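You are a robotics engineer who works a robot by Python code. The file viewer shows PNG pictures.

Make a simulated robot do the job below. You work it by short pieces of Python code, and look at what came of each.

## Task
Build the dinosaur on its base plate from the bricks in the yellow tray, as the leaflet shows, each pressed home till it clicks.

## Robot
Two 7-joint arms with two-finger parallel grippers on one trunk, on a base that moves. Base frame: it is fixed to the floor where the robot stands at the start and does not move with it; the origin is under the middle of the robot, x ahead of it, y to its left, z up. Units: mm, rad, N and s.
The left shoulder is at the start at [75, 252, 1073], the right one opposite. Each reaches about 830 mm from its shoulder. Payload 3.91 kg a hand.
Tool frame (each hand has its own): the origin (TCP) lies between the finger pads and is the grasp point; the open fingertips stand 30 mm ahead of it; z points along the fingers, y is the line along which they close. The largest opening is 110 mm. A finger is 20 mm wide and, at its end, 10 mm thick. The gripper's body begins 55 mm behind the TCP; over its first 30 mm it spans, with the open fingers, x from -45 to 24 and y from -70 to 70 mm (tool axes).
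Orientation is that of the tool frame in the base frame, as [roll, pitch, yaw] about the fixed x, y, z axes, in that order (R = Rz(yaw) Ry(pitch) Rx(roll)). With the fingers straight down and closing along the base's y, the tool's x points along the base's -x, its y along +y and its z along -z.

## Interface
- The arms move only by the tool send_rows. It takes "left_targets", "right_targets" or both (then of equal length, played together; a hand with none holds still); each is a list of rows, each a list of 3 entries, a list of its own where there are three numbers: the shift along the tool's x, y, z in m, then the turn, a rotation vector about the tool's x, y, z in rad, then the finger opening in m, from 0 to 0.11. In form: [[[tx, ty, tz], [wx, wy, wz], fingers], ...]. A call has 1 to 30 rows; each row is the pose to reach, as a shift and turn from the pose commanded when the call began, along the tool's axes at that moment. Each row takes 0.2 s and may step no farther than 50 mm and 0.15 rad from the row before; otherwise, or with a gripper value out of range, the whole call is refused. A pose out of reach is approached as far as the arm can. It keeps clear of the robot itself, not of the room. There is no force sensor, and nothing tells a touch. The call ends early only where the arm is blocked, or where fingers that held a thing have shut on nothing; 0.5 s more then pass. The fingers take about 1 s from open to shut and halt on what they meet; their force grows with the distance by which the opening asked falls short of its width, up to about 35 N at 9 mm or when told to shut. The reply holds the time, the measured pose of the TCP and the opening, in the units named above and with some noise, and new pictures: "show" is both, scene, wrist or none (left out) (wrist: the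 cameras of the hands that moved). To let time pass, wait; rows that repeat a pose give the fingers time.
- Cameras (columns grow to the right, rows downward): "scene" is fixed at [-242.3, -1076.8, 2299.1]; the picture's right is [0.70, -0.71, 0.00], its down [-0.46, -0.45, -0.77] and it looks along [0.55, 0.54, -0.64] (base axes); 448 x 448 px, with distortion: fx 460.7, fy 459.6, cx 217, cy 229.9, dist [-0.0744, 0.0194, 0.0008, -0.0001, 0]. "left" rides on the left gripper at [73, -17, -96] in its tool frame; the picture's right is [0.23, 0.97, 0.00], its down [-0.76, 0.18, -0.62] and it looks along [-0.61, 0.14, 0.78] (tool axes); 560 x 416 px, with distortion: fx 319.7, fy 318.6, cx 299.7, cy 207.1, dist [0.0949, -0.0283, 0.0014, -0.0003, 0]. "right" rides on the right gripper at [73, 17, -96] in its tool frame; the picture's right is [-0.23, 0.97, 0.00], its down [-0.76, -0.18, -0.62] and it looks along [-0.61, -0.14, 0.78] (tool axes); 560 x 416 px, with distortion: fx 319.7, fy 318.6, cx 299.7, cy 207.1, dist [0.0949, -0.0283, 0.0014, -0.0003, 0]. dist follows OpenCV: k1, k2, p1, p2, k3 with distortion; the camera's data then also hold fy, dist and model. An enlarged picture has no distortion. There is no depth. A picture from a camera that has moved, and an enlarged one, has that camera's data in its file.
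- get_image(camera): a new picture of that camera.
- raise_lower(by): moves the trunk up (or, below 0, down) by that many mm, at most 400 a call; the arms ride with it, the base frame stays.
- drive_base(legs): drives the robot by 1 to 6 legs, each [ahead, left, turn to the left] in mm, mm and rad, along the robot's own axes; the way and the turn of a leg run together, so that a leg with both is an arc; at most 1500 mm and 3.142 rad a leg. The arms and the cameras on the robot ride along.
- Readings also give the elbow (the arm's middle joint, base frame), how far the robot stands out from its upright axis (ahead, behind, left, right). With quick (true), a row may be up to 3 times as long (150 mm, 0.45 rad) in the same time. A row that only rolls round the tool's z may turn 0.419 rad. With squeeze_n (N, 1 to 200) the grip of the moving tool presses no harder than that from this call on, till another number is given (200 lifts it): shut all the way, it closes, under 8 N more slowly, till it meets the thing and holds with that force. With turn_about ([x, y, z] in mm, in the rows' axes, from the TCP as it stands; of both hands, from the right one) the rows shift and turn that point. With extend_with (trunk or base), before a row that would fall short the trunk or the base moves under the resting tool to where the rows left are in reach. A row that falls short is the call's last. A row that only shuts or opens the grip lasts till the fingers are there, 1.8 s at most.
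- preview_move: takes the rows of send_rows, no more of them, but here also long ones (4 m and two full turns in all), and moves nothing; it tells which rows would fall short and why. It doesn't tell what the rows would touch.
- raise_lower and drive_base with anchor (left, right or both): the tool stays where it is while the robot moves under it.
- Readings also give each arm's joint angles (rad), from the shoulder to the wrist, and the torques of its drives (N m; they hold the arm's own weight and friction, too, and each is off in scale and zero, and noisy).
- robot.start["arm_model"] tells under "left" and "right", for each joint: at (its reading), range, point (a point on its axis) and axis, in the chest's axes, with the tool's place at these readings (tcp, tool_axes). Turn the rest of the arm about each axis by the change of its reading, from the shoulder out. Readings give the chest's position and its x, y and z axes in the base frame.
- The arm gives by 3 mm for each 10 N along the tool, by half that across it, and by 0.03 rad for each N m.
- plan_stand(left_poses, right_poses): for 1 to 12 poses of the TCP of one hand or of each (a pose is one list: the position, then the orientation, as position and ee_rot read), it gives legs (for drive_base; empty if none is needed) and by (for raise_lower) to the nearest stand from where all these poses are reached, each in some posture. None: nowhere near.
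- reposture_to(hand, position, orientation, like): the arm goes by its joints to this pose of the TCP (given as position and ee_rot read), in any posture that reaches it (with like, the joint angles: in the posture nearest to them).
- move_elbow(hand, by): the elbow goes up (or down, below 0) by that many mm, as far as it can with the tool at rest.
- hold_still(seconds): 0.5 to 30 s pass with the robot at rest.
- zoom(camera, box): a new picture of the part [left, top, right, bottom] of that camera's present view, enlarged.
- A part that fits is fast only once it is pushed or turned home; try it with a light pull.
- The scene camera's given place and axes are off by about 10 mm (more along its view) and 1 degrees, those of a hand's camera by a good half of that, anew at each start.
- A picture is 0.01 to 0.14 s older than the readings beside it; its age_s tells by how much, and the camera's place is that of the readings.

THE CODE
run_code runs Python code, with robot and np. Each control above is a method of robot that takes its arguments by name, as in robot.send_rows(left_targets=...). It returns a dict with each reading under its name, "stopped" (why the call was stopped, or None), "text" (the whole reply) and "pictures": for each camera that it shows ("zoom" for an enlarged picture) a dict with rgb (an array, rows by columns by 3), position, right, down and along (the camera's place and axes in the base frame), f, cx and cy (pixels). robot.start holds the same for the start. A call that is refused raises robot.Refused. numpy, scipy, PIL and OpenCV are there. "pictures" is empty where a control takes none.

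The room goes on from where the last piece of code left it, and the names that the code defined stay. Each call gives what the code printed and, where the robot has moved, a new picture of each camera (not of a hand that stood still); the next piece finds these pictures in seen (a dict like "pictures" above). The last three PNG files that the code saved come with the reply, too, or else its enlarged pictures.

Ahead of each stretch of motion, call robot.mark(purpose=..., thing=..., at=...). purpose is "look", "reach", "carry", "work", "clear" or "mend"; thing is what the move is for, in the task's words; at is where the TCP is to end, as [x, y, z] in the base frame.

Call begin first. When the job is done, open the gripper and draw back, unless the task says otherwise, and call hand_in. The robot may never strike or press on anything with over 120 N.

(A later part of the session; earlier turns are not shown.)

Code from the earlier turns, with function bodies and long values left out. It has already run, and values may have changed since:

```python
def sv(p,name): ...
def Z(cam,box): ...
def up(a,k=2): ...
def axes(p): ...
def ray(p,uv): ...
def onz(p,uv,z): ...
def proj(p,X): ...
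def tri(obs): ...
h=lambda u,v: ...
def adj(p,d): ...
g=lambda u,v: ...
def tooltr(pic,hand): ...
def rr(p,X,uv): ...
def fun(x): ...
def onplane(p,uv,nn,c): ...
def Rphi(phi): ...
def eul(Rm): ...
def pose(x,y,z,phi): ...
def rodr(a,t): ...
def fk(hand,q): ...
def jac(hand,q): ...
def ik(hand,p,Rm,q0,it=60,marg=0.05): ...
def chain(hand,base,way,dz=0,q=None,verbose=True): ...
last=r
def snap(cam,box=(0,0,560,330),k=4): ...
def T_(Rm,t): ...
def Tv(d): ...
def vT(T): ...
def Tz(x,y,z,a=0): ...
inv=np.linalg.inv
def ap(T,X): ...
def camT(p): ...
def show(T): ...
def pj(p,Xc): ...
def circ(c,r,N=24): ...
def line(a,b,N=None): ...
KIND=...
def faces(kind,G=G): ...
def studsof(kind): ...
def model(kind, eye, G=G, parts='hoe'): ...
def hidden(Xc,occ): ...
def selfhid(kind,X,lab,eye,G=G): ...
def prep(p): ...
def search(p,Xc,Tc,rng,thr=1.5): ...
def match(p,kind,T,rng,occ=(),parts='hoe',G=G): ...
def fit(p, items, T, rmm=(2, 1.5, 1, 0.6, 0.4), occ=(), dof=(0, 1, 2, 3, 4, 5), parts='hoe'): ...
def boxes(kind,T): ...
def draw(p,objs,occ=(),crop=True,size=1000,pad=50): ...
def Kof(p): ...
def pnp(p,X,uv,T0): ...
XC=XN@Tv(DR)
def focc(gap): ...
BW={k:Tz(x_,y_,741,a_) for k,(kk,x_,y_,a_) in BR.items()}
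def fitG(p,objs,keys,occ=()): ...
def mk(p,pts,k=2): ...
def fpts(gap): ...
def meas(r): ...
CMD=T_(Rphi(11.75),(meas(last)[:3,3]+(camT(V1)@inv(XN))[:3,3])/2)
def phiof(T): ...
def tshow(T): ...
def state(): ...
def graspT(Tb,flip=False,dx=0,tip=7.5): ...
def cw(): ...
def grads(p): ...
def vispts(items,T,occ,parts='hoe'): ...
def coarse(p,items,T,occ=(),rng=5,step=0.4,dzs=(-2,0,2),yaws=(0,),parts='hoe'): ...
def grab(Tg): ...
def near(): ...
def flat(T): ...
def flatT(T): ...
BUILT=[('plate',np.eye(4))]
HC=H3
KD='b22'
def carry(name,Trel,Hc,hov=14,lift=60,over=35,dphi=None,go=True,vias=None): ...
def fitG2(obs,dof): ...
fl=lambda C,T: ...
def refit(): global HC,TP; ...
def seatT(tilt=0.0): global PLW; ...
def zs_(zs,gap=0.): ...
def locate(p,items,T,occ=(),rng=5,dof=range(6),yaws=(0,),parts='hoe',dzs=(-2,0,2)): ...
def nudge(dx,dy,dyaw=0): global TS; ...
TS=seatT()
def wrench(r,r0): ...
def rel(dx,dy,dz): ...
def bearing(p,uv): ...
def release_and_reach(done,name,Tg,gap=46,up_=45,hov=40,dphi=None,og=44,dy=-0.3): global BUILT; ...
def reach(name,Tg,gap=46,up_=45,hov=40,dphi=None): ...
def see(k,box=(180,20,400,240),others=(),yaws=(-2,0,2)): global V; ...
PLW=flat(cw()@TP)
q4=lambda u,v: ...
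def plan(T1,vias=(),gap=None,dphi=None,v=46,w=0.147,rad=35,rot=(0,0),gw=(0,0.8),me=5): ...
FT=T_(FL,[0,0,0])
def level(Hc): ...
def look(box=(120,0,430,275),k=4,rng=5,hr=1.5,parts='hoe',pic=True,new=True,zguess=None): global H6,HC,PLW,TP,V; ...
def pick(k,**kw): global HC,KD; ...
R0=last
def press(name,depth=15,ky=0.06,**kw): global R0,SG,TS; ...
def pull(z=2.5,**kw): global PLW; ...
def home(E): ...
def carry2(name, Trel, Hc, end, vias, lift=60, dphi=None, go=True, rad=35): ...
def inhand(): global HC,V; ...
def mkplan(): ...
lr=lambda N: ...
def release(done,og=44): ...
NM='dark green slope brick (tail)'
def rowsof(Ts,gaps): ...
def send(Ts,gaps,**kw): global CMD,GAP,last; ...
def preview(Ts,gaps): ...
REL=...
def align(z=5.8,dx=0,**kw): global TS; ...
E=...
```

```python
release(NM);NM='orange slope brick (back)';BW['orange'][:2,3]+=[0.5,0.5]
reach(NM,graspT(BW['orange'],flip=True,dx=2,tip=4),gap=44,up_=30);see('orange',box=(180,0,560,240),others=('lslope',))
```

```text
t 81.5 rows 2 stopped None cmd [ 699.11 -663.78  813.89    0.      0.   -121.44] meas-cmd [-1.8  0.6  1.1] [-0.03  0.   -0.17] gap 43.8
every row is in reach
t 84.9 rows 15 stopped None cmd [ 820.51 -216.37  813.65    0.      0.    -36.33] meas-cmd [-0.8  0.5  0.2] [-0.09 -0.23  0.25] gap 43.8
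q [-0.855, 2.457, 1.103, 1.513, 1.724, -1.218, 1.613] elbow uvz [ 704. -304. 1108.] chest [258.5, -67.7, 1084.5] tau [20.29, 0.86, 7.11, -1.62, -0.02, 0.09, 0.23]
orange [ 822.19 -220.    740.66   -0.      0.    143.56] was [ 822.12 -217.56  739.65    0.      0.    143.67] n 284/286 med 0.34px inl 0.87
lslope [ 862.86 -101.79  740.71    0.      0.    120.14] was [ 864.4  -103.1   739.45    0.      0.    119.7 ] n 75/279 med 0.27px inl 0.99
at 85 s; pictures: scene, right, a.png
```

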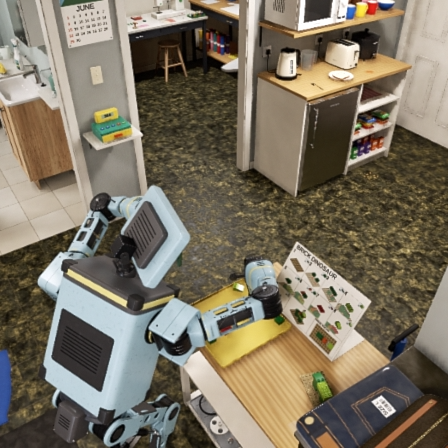

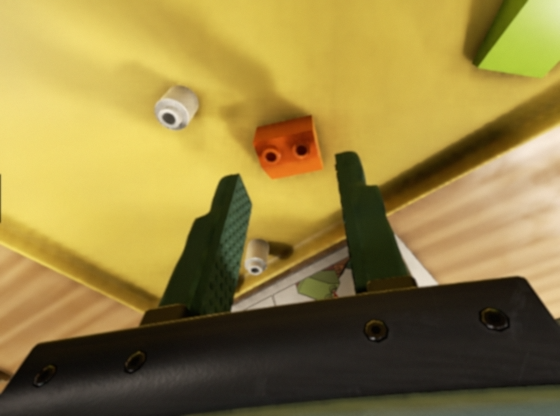

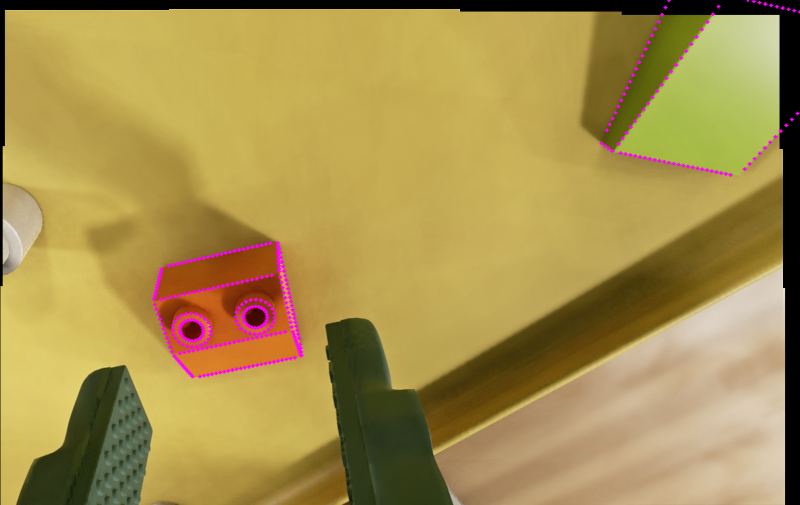

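```python
pick('orange',flip=True,dx=2,tip=4);REL=Tz(16,0,64,0);inhand()
PLW[:2,3]+=[2,1.5]
carry2(NM,REL,HC,[0,0,9],[[0,0,38]],lift=75);E=look(hr=2,rng=6)
if np.abs(E[:2,3]).max()<4 and fit.score>900:E=align()
```

```text
t 86.5 rows 5 stopped None cmd [ 820.58 -218.81  774.66    0.      0.    -36.44] meas-cmd [ 0.3 -1.4  2.1] [-0.09 -0.23  0.15] gap 30.6
in hand [  1.55  -0.35 -34.4    0.     0.   179.78] n 214/216 med 0.58px inl 0.79
every row is in reach
[[-185.0, -51.0, 29.0, 23], [-141.0, -39.0, 31.0, 31], [-97.0, -27.0, 33.0, 38], [-53.0, -15.0, 35.0, 46], [-17.0, -5.0, 36.0, 54], [-0.0, -0.0, 21.0, 59], [0.0, 0.0, 11.0, 59], [0.0, 0.0, 9.0, 59]] 16
t 89.9 rows 16 stopped None cmd [ 683.03 -690.3   843.36    0.      0.     58.57] meas-cmd [ 0.3 -2.4  0.1] [-0.09 -0.17  0.38] gap 30.6
q [-0.494, 1.415, 1.018, 1.421, 1.501, -1.529, -1.094] elbow uvz [ 502. -552. 1050.] chest [258.5, -66.2, 1086.1] tau [6.12, 10.01, 7.85, -0.31, -0.03, 0.01, 0.17]
held in tool 6d [  1.38  -0.4  -33.94   0.32   0.47 179.69] n 215/215 med 0.39px inl 0.85
plate [ 690.39 -674.84  736.48    0.01   -0.07 -121.27] n 2209/2322 med 0.48px inl 0.87
held rel. target [-0.12  1.99  8.81 -0.01  0.07 -0.12]
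t 90.6 rows 2 stopped None cmd [ 681.26 -689.38  840.35    0.      0.     58.69] meas-cmd [ 0.1 -0.1 -0.5] [-0.09 -0.11 -0.02] gap 30.6
held in tool 6d [  1.41  -0.43 -33.95   0.38   0.51 179.69] n 213/215 med 0.41px inl 0.85
plate [ 690.57 -676.15  737.07    0.01   -0.06 -121.66] n 2178/2276 med 0.48px inl 0.86
held rel. target [-1.08 -0.69  5.13 -0.01  0.06  0.33]
at 91 s; pictures: scene, right, a.png
```

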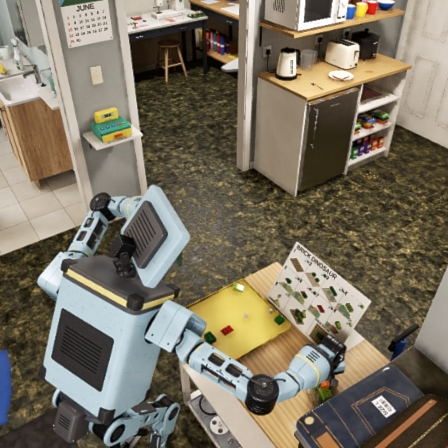

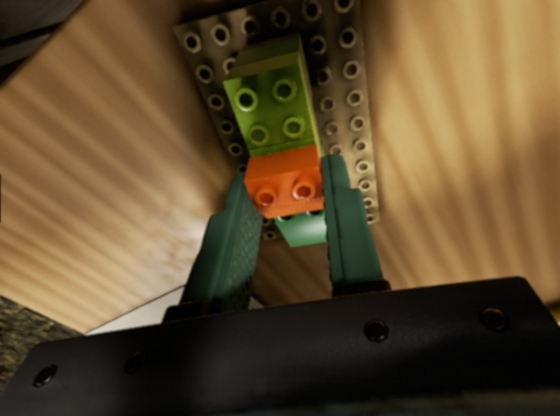

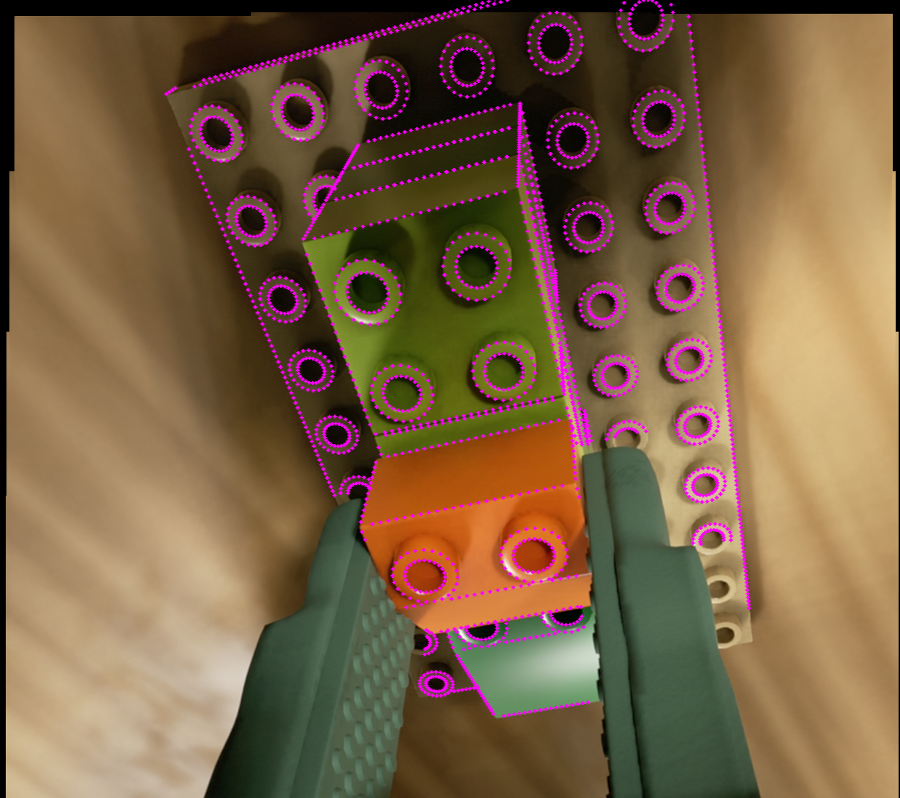

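```python
E=press(NM,depth=16,ky=0.03)
if home(E):
    E=pull()
    if home(E):
        release(NM);NM='dark green 2x2 brick (neck)';BW['gC']=Tz(846,-356,740.5,-6.1)
        reach(NM,graspT(BW['gC'],tip=5),gap=44,up_=25);see('gC',box=(180,20,480,240),others=('w2',))
```

```text
t 92.5 rows 8 stopped None cmd [ 681.76 -690.97  819.22    0.      0.     58.36] meas-cmd [ 0.5  1.3 19.9] [0.15 0.   0.17] gap 30.9
F [ 6.95 -3.66 37.17 -0.07 -0.17  0.04]
held in tool 6d [  1.44  -0.41 -33.85  -0.13   0.55 179.64] n 217/217 med 0.38px inl 0.86
plate [ 689.63 -676.54  717.5    -0.22   -0.01 -121.46] n 2192/2292 med 0.49px inl 0.85
held rel. target [-1.03  1.08  3.5   0.22  0.01 -0.62]
at 92 s; pictures: scene, a.png
```

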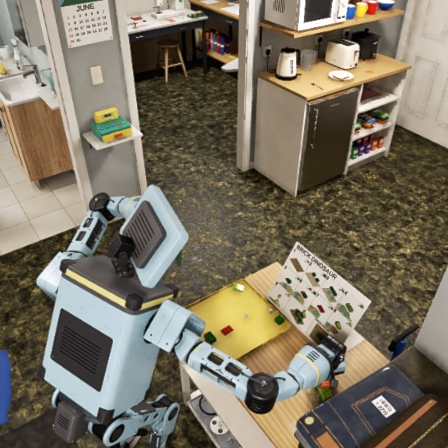

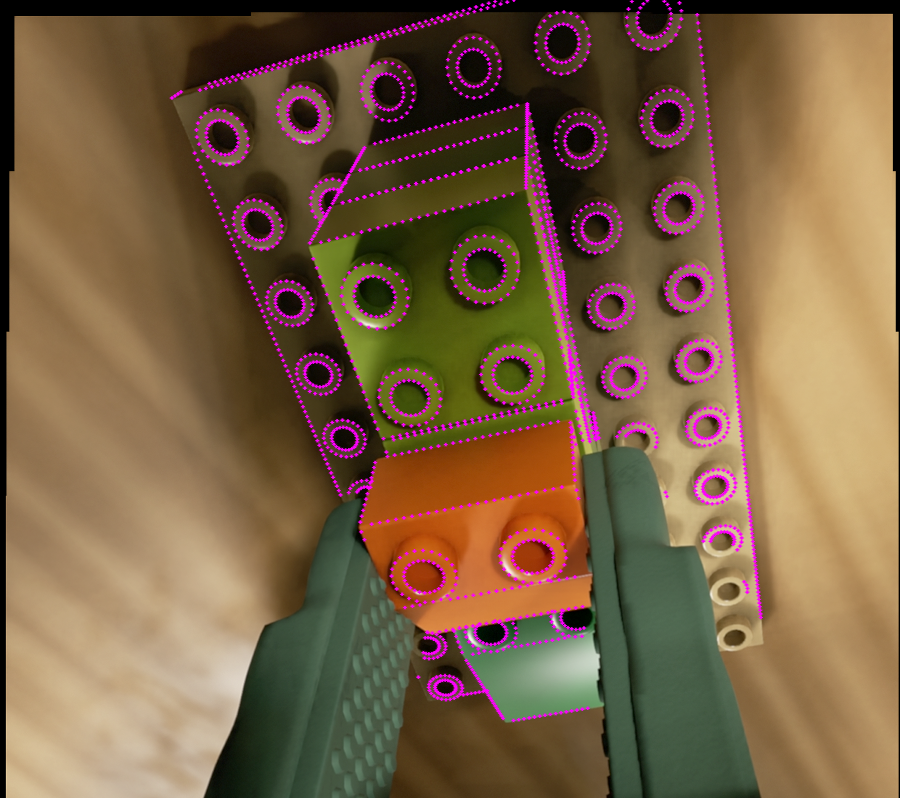

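```python
def retry(E,name,z=5.0):
    robot.mark(purpose='mend',thing=name,at=TS[:3,3].tolist());z0=CMD[2,3]-TS[2,3];Ta=rel(0,0,(z0+3)/2);Tb=rel(0,0,3)
    nudge(-E[0,3]*0.8,-E[1,3]*0.8,0 if KD=='rnd' else -0.5*show(E)[5]);send([Ta,Tb,rel(0,0,z-0.2),rel(0,0,z)],[0.]*4);return look(zguess=z,rng=3)
E=retry(E,NM);print(show(inv(TP@REL)@H6))
```

```text
t 93.3 rows 4 stopped None cmd [ 680.11 -690.91  840.22    0.      0.     58.67] meas-cmd [-0.7 -0.6  0.3] [ 0.09 -0.11 -0.09] gap 30.3
held in tool 6d [  1.37  -0.34 -33.75  -0.21   0.52 179.73] n 215/215 med 0.36px inl 0.86
plate [ 689.7  -676.31  736.22   -0.12   -0.06 -121.93] n 2187/2268 med 0.48px inl 0.86
held rel. target [ 0.06 -0.06  5.75  0.12  0.06  0.16]
[ 0.17 -0.24  6.23 -0.09  0.58  0.33]
at 93 s; pictures: scene, right, a.png
```

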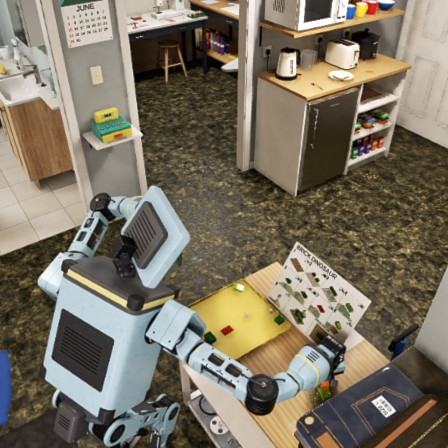

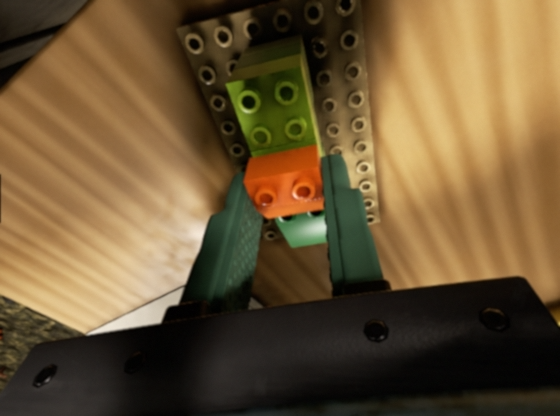

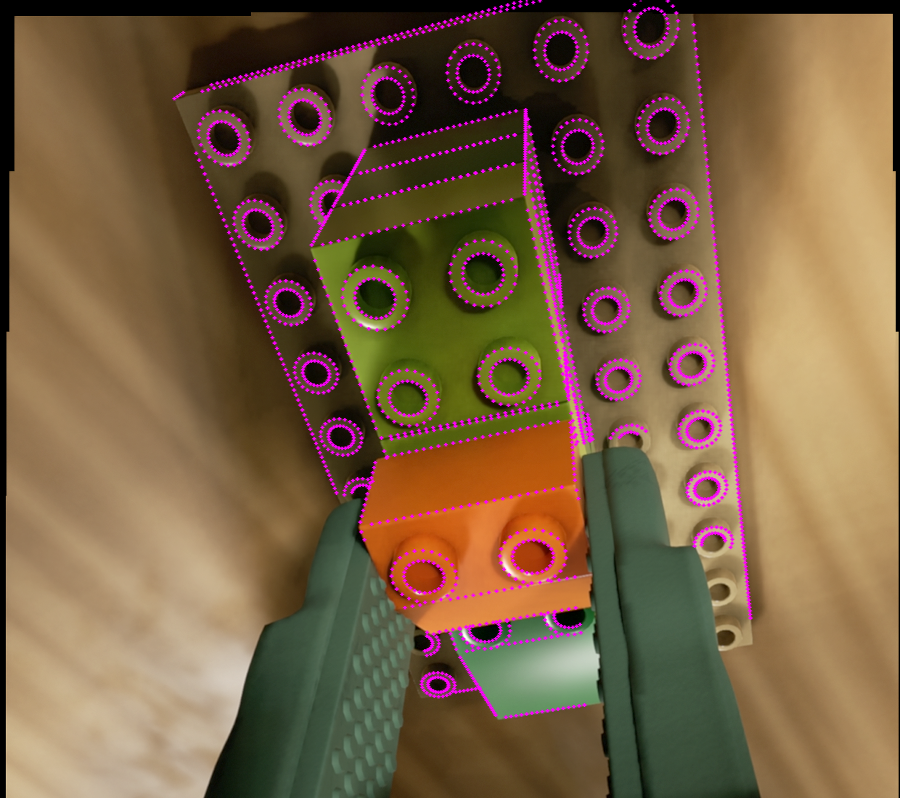

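```python
E=press(NM,depth=16,ky=0.03)
if home(E):
    E=pull()
    if home(E):
        release(NM);NM='dark green 2x2 brick (neck)';BW['gC']=Tz(846,-356,740.5,-6.1)
        reach(NM,graspT(BW['gC'],tip=5),gap=44,up_=25);see('gC',box=(180,20,480,240),others=('w2',))
```

```text
t 95.1 rows 8 stopped None cmd [ 680.66 -691.19  818.47    0.      0.     58.51] meas-cmd [-1.3  0.2 15.5] [ 0.55 -0.17 -0.08] gap 30.3
F [ 5.72 -0.22 31.15 -0.09 -0.29  0.01]
held in tool 6d [  1.13  -0.21 -33.47  -0.31   0.42 179.85] n 216/217 med 0.53px inl 0.88
plate [ 689.33 -676.55  720.8    -0.51   -0.12 -121.9 ] n 2168/2248 med 0.49px inl 0.86
held rel. target [-0.11  0.24 -0.34  0.51  0.13 -0.09]
t 96.1 rows 3 stopped None cmd [ 680.35 -690.99  836.97    0.      0.     58.51] meas-cmd [-1.4 -0.2  1.7] [ 0.03 -0.11 -0.26] gap 30.3
held in tool 6d [  1.1   -0.2  -33.45  -0.31   0.4  179.87] n 217/217 med 0.56px inl 0.87
plate [ 689.08 -676.4   739.22   -0.42   -0.15 -121.9 ] n 2163/2246 med 0.49px inl 0.85
held rel. target [-0.06  0.24 -0.22  0.42  0.15 -0.04]
plate lifted by 3.0
t 96.8 rows 2 stopped None cmd [ 680.35 -690.99  833.77    0.      0.     58.51] meas-cmd [-1.1 -0.4  1.8] [ 0.15 -0.11 -0.26] gap 43.9
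every row is in reach
t 100.0 rows 13 stopped None cmd [ 846.  -356.   815.5    0.     0.    -6.1] meas-cmd [-1.2 -0.7  1.1] [ 0.03  0.4  -0.05] gap 43.9
q [-0.836, 2.224, 1.072, 1.41, 1.749, -1.248, 0.744] elbow uvz [ 682. -379. 1099.] chest [258.8, -66.7, 1084.2] tau [19.36, 1.87, 6.4, -1.92, 0.01, -0.03, 0.06]
gC [ 845.17 -356.48  740.45   -0.      0.     -6.3 ] was [ 846.  -356.   740.5    0.     0.    -6.1] n 364/364 med 0.59px inl 0.86
w2 [ 856.4  -298.86  743.34   -0.      0.     -0.  ] was [ 857.2  -300.6   739.45    0.      0.      0.  ] n 127/127 med 0.38px inl 0.88
at 100 s; pictures: scene, right, a.png
```

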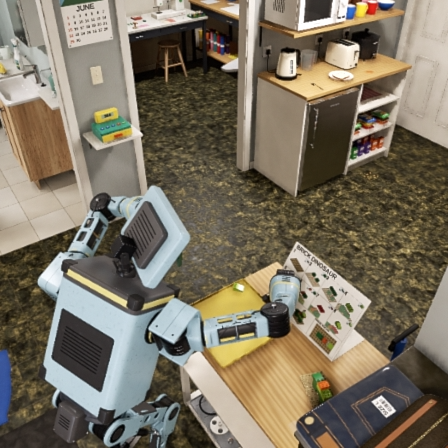

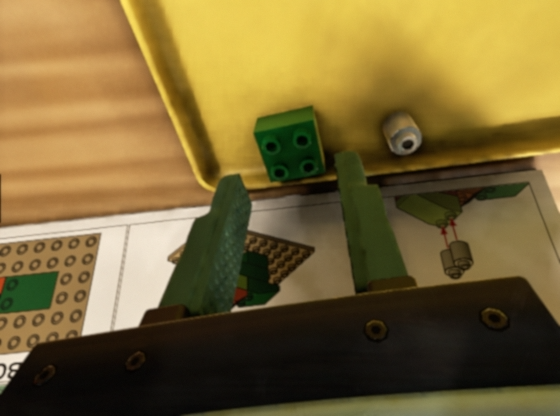

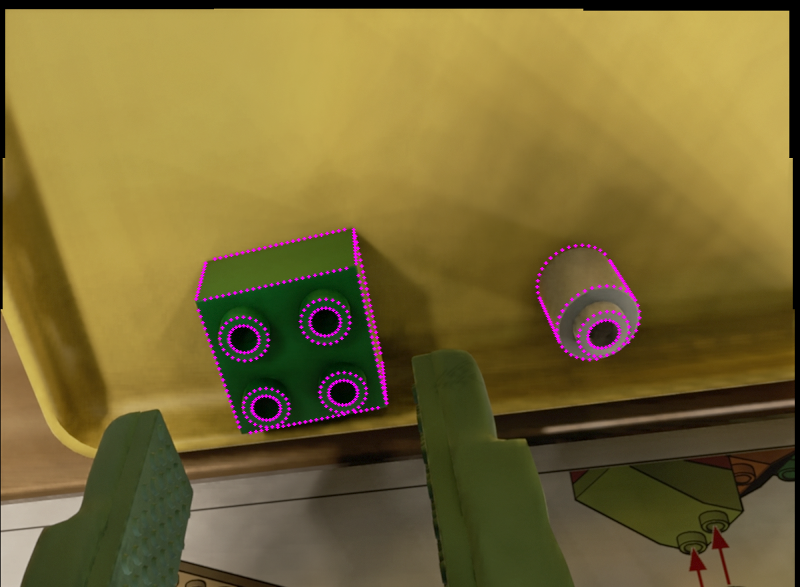

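```python
pick('gC',tip=5);REL=Tz(48,0,64,0);inhand()
carry2(NM,REL,HC,[4.5,0,9],[[8,0,45]],lift=80);E=look(hr=2,rng=6)
if np.abs(E[:2,3]).max()<8 and fit.score>900:E=align(dx=0.2)
```

```text
t 101.6 rows 5 stopped None cmd [ 845.17 -356.48  775.45    0.      0.     -6.3 ] meas-cmd [ 0.3 -0.9  2.5] [-0.15 -0.11 -0.03] gap 30.6
in hand [ -0.96  -0.38 -36.6   -0.     0.    -0.44] n 284/286 med 0.55px inl 0.80
every row is in reach
[[-128.0, -12.0, 36.0, -84], [-94.0, -9.0, 38.0, -92], [-59.0, -6.0, 41.0, -100], [-25.0, -3.0, 43.0, -108], [1.0, -1.0, 36.0, -117], [5.0, -0.0, 18.0, -121], [5.0, -0.0, 10.0, -121], [5.0, -0.0, 9.0, -121]] 18
t 105.5 rows 18 stopped None cmd [ 661.17 -721.99  845.82    0.      0.   -121.45] meas-cmd [-0.5 -0.3  2.2] [-0.09  0.11  0.16] gap 30.6
q [-0.454, 1.356, 1.054, 1.379, 1.45, -1.585, 1.948] elbow uvz [ 482. -556. 1037.] chest [258.9, -66.7, 1084.3] tau [5.52, 10.41, 7.51, 0.05, 0.04, 0.02, 0.12]
held in tool 6d [ -1.69  -0.26 -35.6   -0.2   -0.16  -0.47] n 265/288 med 0.44px inl 0.77
plate [ 686.19 -677.96  734.58   -0.15   -0.25 -121.32] n 1608/2936 med 0.51px inl 0.82
held rel. target [ 1.16  1.14 11.47  0.15  0.25 -0.48]
t 106.4 rows 3 stopped None cmd [ 660.66 -720.61  840.14    0.      0.   -120.97] meas-cmd [-1.9  0.1  1.2] [-0.09 -0.    0.13] gap 30.6
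held in tool 6d [ -1.83  -0.12 -35.5    0.08   0.    -0.4 ] n 257/287 med 0.44px inl 0.79
plate [ 687.49 -678.98  735.36   -0.15   -0.25 -121.35] n 1594/2902 med 0.52px inl 0.83
held rel. target [-0.02 -1.6   5.06  0.15  0.25 -0.05]
at 106 s; pictures: scene, right, a.png
```

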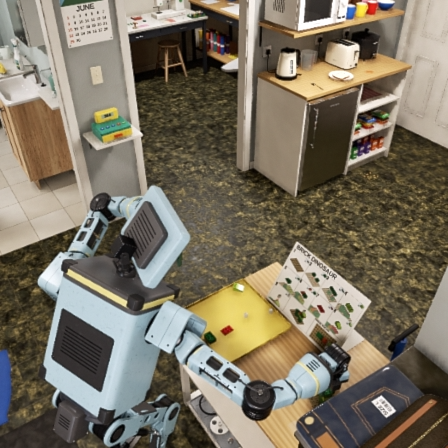

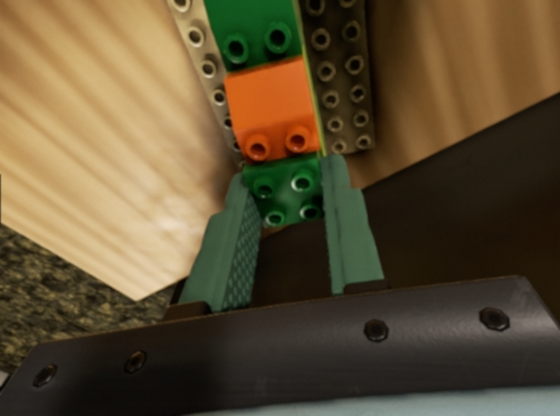

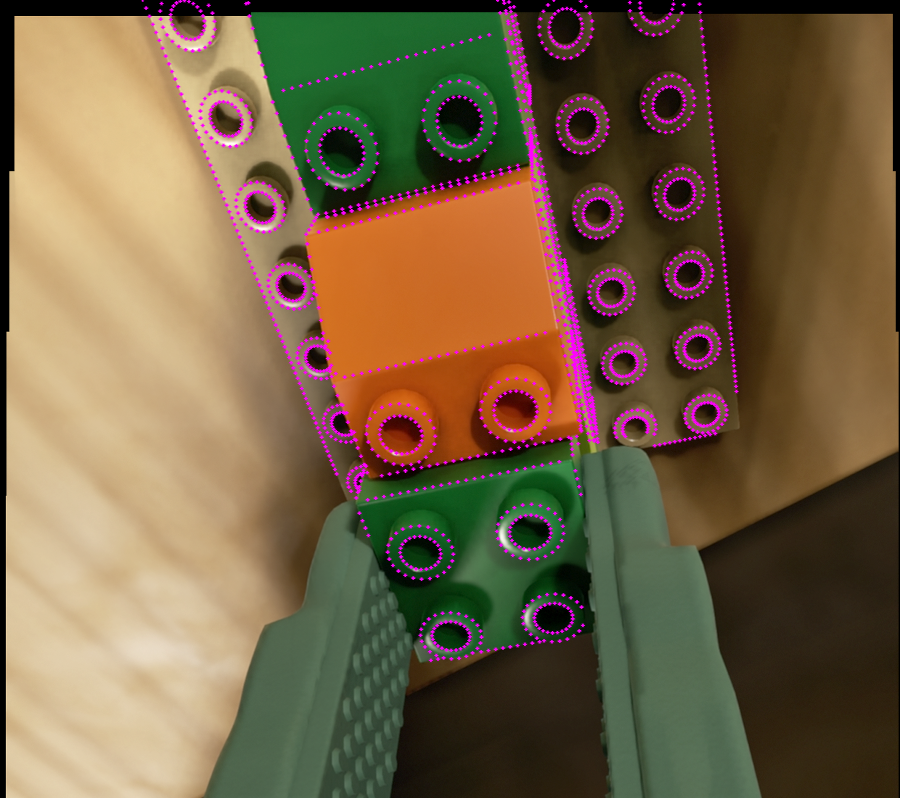

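```python
def look(box=(120,0,430,275),k=4,rng=5,hr=1.5,parts='hoe',pic=True,new=True,zguess=None):
    global V,HC,TP,PLW,H6
    if new:V=snap('right',box,k)
    gp=last['right_finger_gap'];oc=focc(gp);rd=KD=='rnd'
    nx,ny,hh=KIND[KD];hb=[(HC,(-nx*8-.5,-ny*8-.5,0),(nx*8+.5,ny*8+.5,hh+3))] if KD[0]!='s' else boxes(KD,HC)
    T0=inv(cw())@PLW
    if zguess is not None:T0=T0@Tz(0,0,(inv(T0@REL)@HC)[2,3]-zguess)
    TP=locate(V,BUILT,T0,oc+hb,rng=rng,parts=parts,dzs=np.arange(-4.5,4.6,1.5));print('plate',show(cw()@TP),fit.info);sc=fit.score
    ob=oc+[(T,np.array(lo)-0.5,np.array(hi)+0.8) for k_,Tr in BUILT for T,lo,hi in boxes(k_,TP@Tr) if (Tr[2,3]+KIND[k_][2])>REL[2,3]+1]
    H6=locate(V,KD,HC,ob,rng=hr,dof=range(5) if rd else range(6));print('held in tool 6d',show(FT@XC@H6),fit.info)
    Dt=FT@XC@H6;tl=np.degrees(Dt[:2,2])
    HC=fit(V,KD,level(H6),(0.7,0.5,0.4,0.3),ob,(0,1,2) if rd else (0,1,2,5)) if np.abs(tl-[-0.5,0]).max()<1.3 else H6
    E=inv(TP@REL)@HC;print('level',show(FT@XC@HC),'held rel. target',show(E));fit.score=sc
    if pic:sv(draw(V,[(k_,TP@T) for k_,T in BUILT]+[(KD,HC)],oc,crop=False,size=900),'a.png')
    return E
E=look(new=False,zguess=5,rng=3)
last=robot.hold_still(seconds=1);E=look(zguess=5,rng=3)
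```

```text
plate [ 687.49 -678.98  735.36   -0.15   -0.25 -121.35] n 1594/2902 med 0.52px inl 0.83
held in tool 6d [ -1.72  -0.17 -35.6    0.01  -0.09  -0.42] n 241/243 med 0.44px inl 0.80
level [ -1.79  -0.16 -35.55  -0.     0.    -0.43] held rel. target [ 0.02 -1.61  5.02  0.15  0.25 -0.04]
plate [ 687.41 -678.97  735.16   -0.15   -0.26 -121.36] n 1599/2902 med 0.52px inl 0.82
held in tool 6d [ -1.73  -0.18 -35.6   -0.    -0.08  -0.43] n 240/243 med 0.42px inl 0.79
level [ -1.79  -0.17 -35.56  -0.     0.    -0.43] held rel. target [ 0.01 -1.54  5.2   0.15  0.26 -0.04]
at 107 s; pictures: scene, a.png
```

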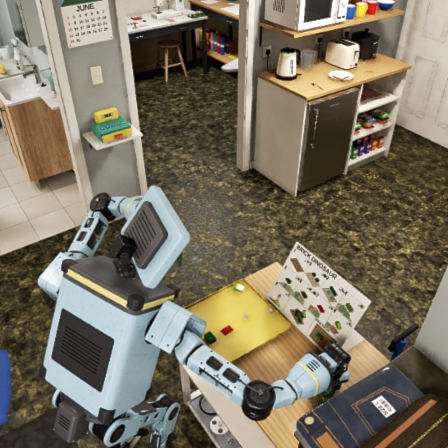

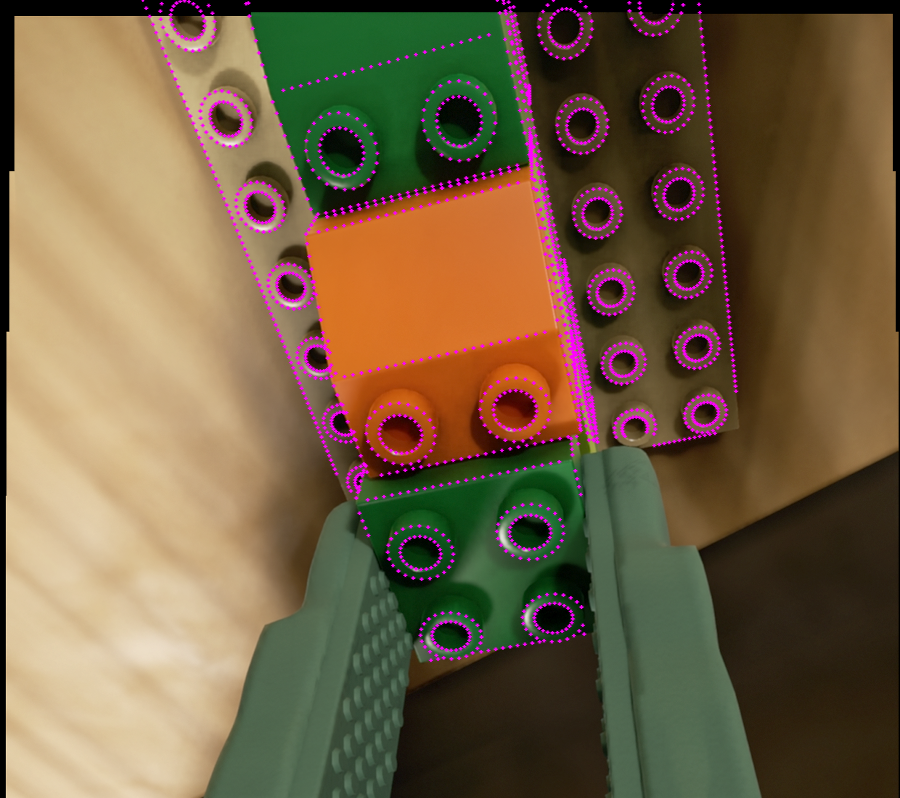

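```python
def press(name,depth=16,ky=0.03,gain=0.7,**kw):
    global TS,R0,SG
    R0=last;TS=seatT();E=inv(TP@REL)@HC;nudge(E[0,3]*(1-gain),E[1,3]*(1-gain));robot.mark(purpose='work',thing=name,at=TS[:3,3].tolist())
    SG=np.sign((PLW@REL)[:3,1]@[-0.85,0.53,0]);z0=E[2,3]
    zz=[min(z0,max(5.2,z0-1.5)),4.3,2,-2]+list(np.linspace(-2,-depth,int(np.ceil((depth-2)/4.7))+1)[1:])
    Ts=[]
    for z in zz:
        T=rel(0,0,z);T[:3,3]+=np.array([0.85,-0.53,0])*ky*max(0,3-z);Ts.append(T)
    send(Ts,[0.]*len(zz));print('F',wrench(last,R0));return look(zguess=2,rng=3,**kw)
E=press(NM)
if home(E):E=pull()
```

```text
t 109.1 rows 7 stopped None cmd [ 662.04 -721.48  818.94    0.      0.   -120.93] meas-cmd [-0.4  1.3 17.7] [-0.26 -0.    0.23] gap 30.6
F [ 8.74 -7.83 39.79  0.09 -0.26  0.02]
plate [ 687.04 -679.08  719.25   -0.35   -0.14 -121.21] n 1556/2825 med 0.51px inl 0.82
held in tool 6d [ -1.52  -0.31 -35.84  -0.26  -0.06  -0.48] n 206/212 med 0.41px inl 0.83
level [ -1.59  -0.2  -35.78  -0.     0.    -0.33] held rel. target [-0.21 -0.01 -0.22  0.35  0.14 -0.05]
t 110.7 rows 3 stopped None cmd [ 661.73 -721.28  837.44    0.      0.   -120.93] meas-cmd [-1.2  0.2 -0.1] [-0.15 -0.11  0.17] gap 30.6
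plate [ 686.77 -678.94  737.62   -0.28   -0.19 -121.21] n 1580/2822 med 0.50px inl 0.82
held in tool 6d [ -1.5   -0.29 -35.84  -0.21  -0.08  -0.42] n 209/213 med 0.44px inl 0.82
level [ -1.6   -0.19 -35.75  -0.    -0.    -0.31] held rel. target [-0.19  0.01 -0.09  0.28  0.19 -0.03]
plate lifted by 2.46
at 111 s; pictures: scene, right, a.png
```

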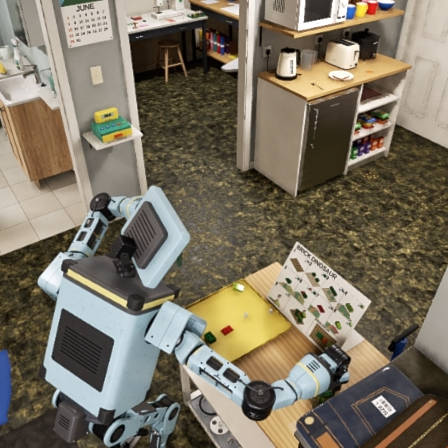

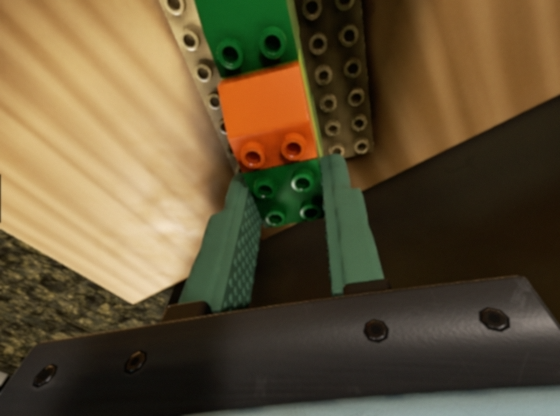

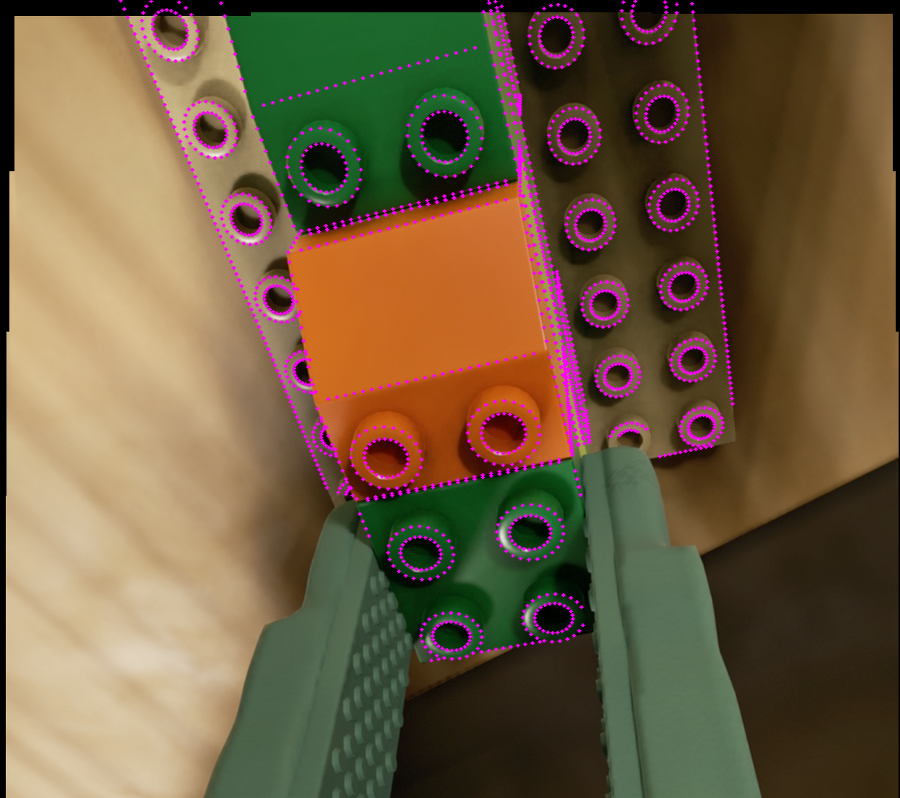

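```python
release(NM);NM='red 2x3 plate (mouth)';BW['red']=Tz(651.5,-228.8,740.5,-7.4)
reach(NM,graspT(BW['red'],dx=-8,tip=0),gap=44,up_=30,hov=25);see('red')
T=inv(cw())@BW['red'];fitG2([(V,'p23',T,focc(44))],[0,1,2,5])
```

```text
t 111.6 rows 2 stopped None cmd [ 661.73 -721.28  834.24    0.      0.   -120.93] meas-cmd [-3.5  1.8 -0. ] [-0.26 -0.11  0.17] gap 43.5
every row is in reach
t 115.3 rows 16 stopped None cmd [ 643.57 -227.77  795.5     0.      0.     -7.4 ] meas-cmd [0.  0.3 2.5] [ 0.32 -0.06 -0.03] gap 43.5
q [-0.782, 2.238, 0.984, 2.222, 1.443, -1.171, 1.632] elbow uvz [ 683. -376. 1108.] chest [258.2, -66.6, 1084.9] tau [14.54, 2.38, 6.38, -0.76, 0.1, 0.04, 0.12]
red [ 651.85 -230.69  738.97   -0.      0.     -7.73] was [ 651.5 -228.8  740.5    0.     0.    -7.4] n 462/462 med 0.44px inl 0.93
[2.9  4.62 4.33 0.33 0.33] 0.32362424503068116 [[-0.25  0.05  0.32 -0.  ]]
at 115 s; pictures: scene, right, a.png
```

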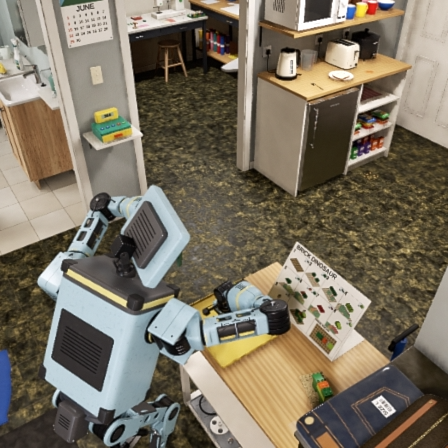

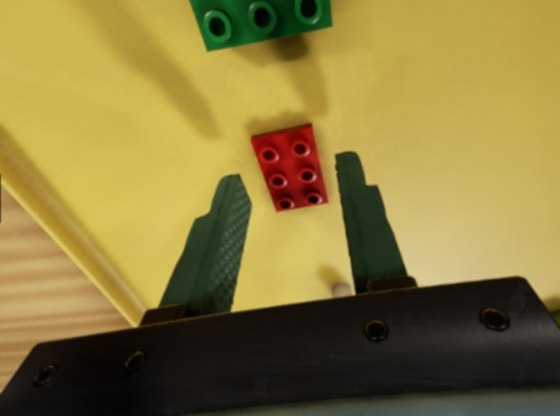

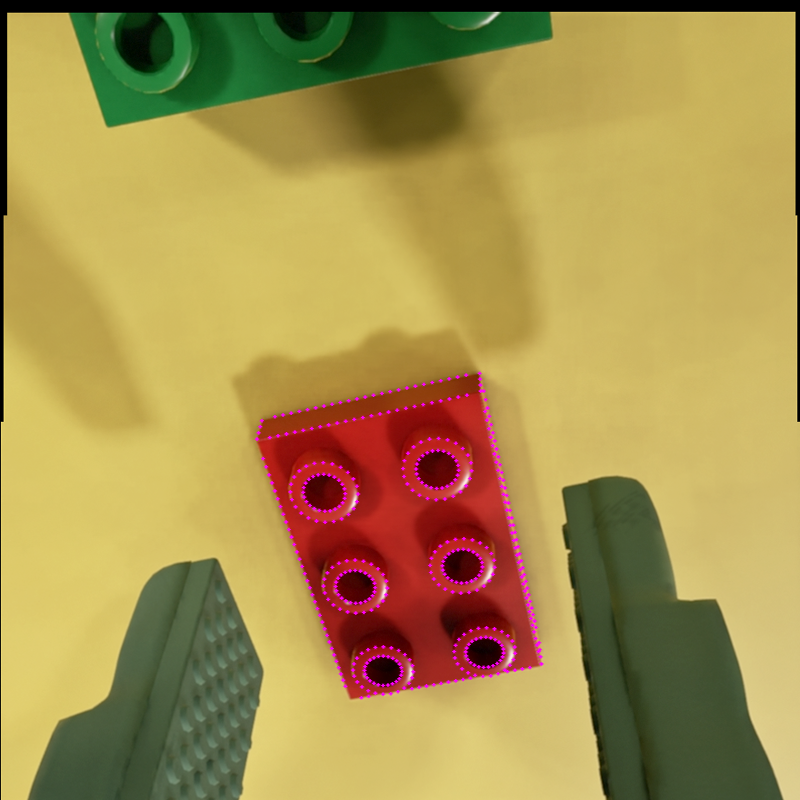

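```python
R0=last;pick('red',dx=-8,tip=1.2);print(wrench(last,R0));REL=Tz(56,0,83.2,0);inhand();sv(draw(V,[(KD,HC)],focc(31),crop=False,size=800),'b.png')
carry2(NM,REL,HC,[1,0,9],[[1,0,36]],lift=90,go=False)
```

```text
t 116.6 rows 3 stopped None cmd [ 643.92 -229.62  770.17    0.      0.     -7.73] meas-cmd [-1.  -1.5  4.3] [-0.03 -0.23  0.09] gap 30.9
[-0.07  1.63  4.91 -0.15 -0.28 -0.03]
in hand [  8.13  -0.27 -33.54  -0.     0.     0.04] n 356/357 med 0.43px inl 0.82
every row is in reach
[[-140.0, -93.0, 26.0, -84], [-106.0, -71.0, 29.0, -92], [-73.0, -48.0, 31.0, -100], [-39.0, -27.0, 33.0, -108], [-12.0, -8.0, 33.0, -116], [1.0, -0.0, 20.0, -121], [1.0, 0.0, 10.0, -121], [1.0, 0.0, 9.0, -121]] 18
at 117 s; pictures: scene, right, b.png
```

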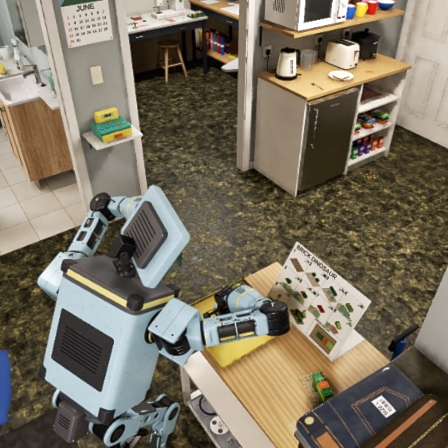

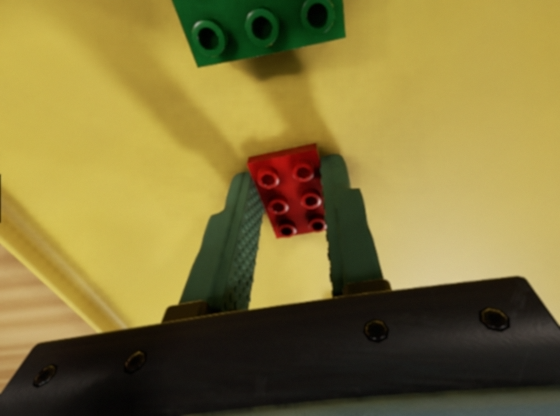

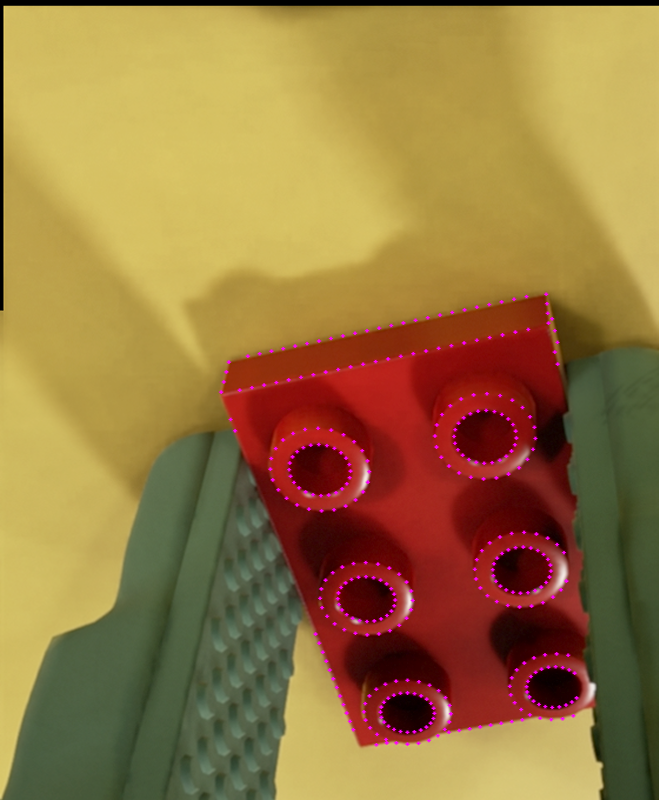

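```python
carry2(NM,REL,HC,[0,0,9],[[0,0,36]],lift=90);E=look(hr=2,rng=6)
if np.abs(E[:2,3]).max()<5 and fit.score>800:E=align()
```

```text
every row is in reach
[[-141.0, -93.0, 26.0, -84], [-107.0, -71.0, 29.0, -92], [-74.0, -48.0, 31.0, -100], [-40.0, -27.0, 33.0, -108], [-13.0, -8.0, 33.0, -116], [-0.0, -0.0, 20.0, -121], [0.0, 0.0, 10.0, -121], [0.0, 0.0, 9.0, -121]] 18
t 120.5 rows 18 stopped None cmd [ 662.2  -720.03  860.9     0.      0.   -121.25] meas-cmd [-3.4 -1.8  0.4] [-0.03  0.23  0.03] gap 30.9
q [-0.421, 1.349, 1.075, 1.388, 1.435, -1.637, 1.944] elbow uvz [ 483. -552. 1037.] chest [259.3, -67.0, 1083.1] tau [5.65, 11.31, 7.27, 0.44, 0.03, 0.06, 0.09]
plate [ 687.05 -678.48  736.31   -0.02   -0.38 -121.29] n 1753/3093 med 0.48px inl 0.84
held in tool 6d [  7.88  -0.33 -33.24  -0.24   0.17  -0.2 ] n 353/359 med 0.43px inl 0.87
level [  7.98  -0.32 -33.34  -0.     0.    -0.13] held rel. target [ 1.   -0.    7.67  0.02  0.38 -0.09]
t 121.2 rows 2 stopped None cmd [ 662.69 -719.21  859.02    0.      0.   -121.16] meas-cmd [-1.3 -0.8 -0.3] [-0.03  0.23  0.11] gap 30.9
plate [ 685.72 -679.35  736.13   -0.06   -0.39 -121.22] n 1775/3064 med 0.48px inl 0.85
held in tool 6d [  7.88  -0.33 -33.25  -0.26   0.17  -0.2 ] n 356/359 med 0.43px inl 0.84
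level [  7.98  -0.32 -33.34  -0.     0.    -0.14] held rel. target [-1.38  0.56  5.98  0.06  0.39 -0.08]
at 121 s; pictures: scene, right, a.png
```

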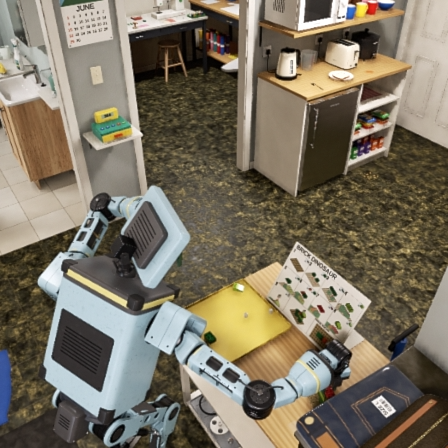

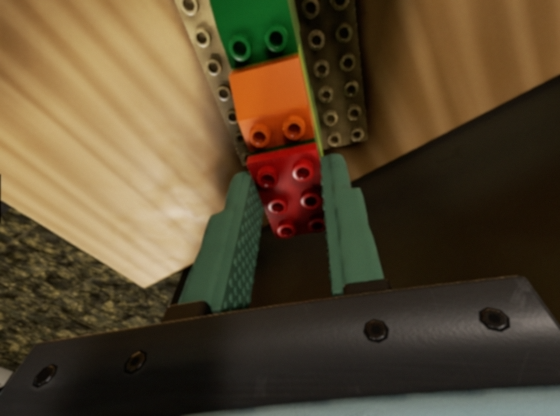

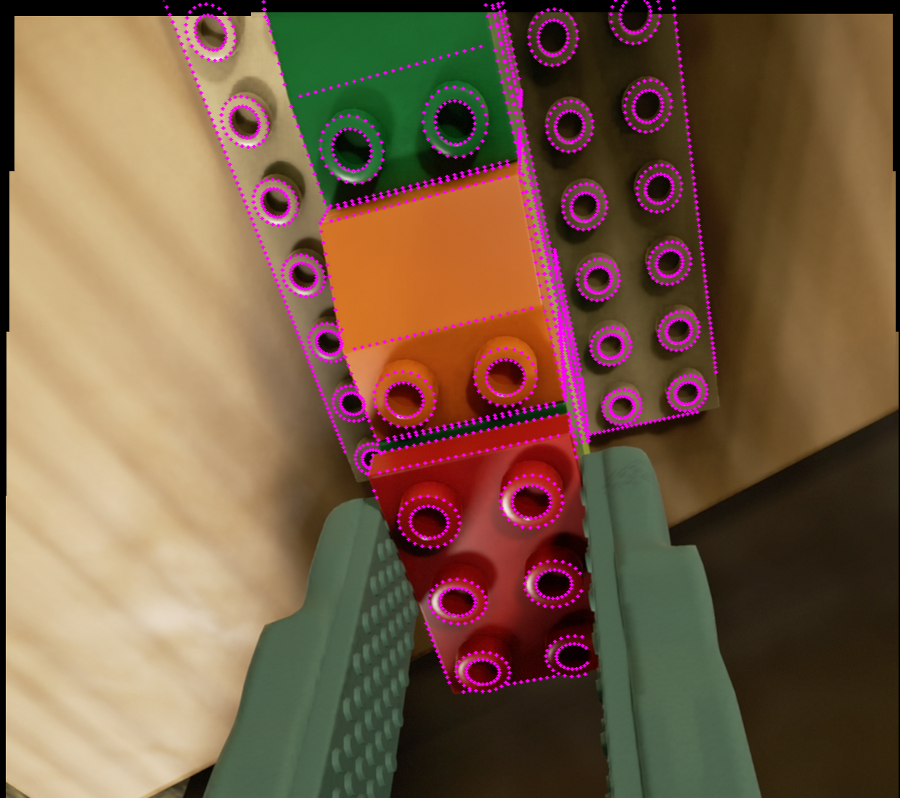

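```python
E=press(NM,gain=0.75,depth=15)
if home(E):E=pull()
```

```text
t 123.0 rows 7 stopped None cmd [ 662.22 -720.19  838.05    0.      0.   -121.08] meas-cmd [-2.7  1.8 18.5] [-0.38 -0.11  0.08] gap 30.9
F [ 5.51 -5.19 37.67 -0.07 -0.33 -0.02]
plate [ 686.16 -679.72  718.21   -0.38   -0.06 -121.2 ] n 1750/3056 med 0.47px inl 0.84
held in tool 6d [  7.91  -0.4  -32.91  -1.26   0.01  -0.21] n 346/357 med 0.46px inl 0.86
level [  7.81  -0.17 -32.75  -0.     0.     0.14] held rel. target [-1.08 -0.25  3.83  0.38  0.06  0.26]
at 123 s; pictures: scene, a.png
```

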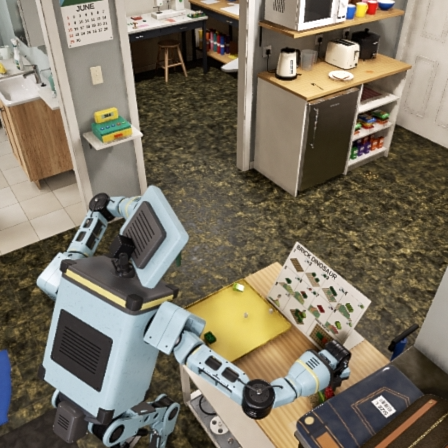

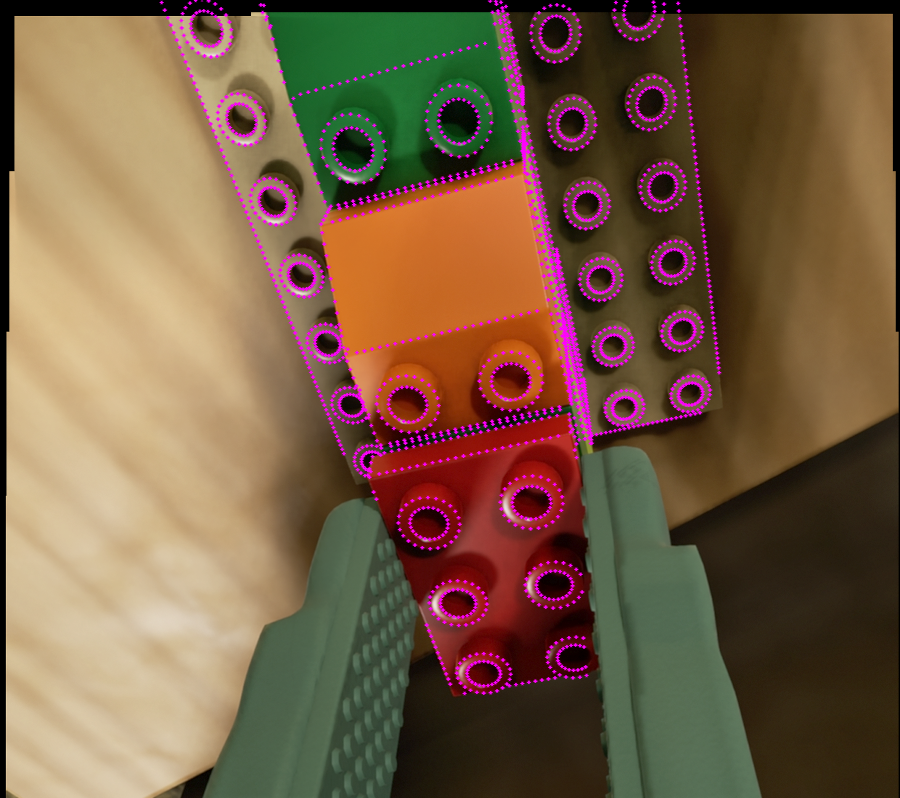

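```python
E=retry(E,NM,z=4.8)
```

```text
t 124.0 rows 4 stopped None cmd [ 661.48 -720.75  857.85    0.      0.   -121.21] meas-cmd [-1.2 -1.  -0.6] [-0.03  0.11  0.  ] gap 30.9
plate [ 685.87 -680.    739.79   -0.     -0.34 -121.22] n 1731/3043 med 0.46px inl 0.84
held in tool 6d [  7.96  -0.42 -32.94  -1.31  -0.04  -0.22] n 348/357 med 0.45px inl 0.88
level [  7.96  -0.42 -32.94  -1.31  -0.04  -0.22] held rel. target [-0.05 -0.16  1.6  -1.31  0.3  -0.21]
at 124 s; pictures: scene, a.png
```

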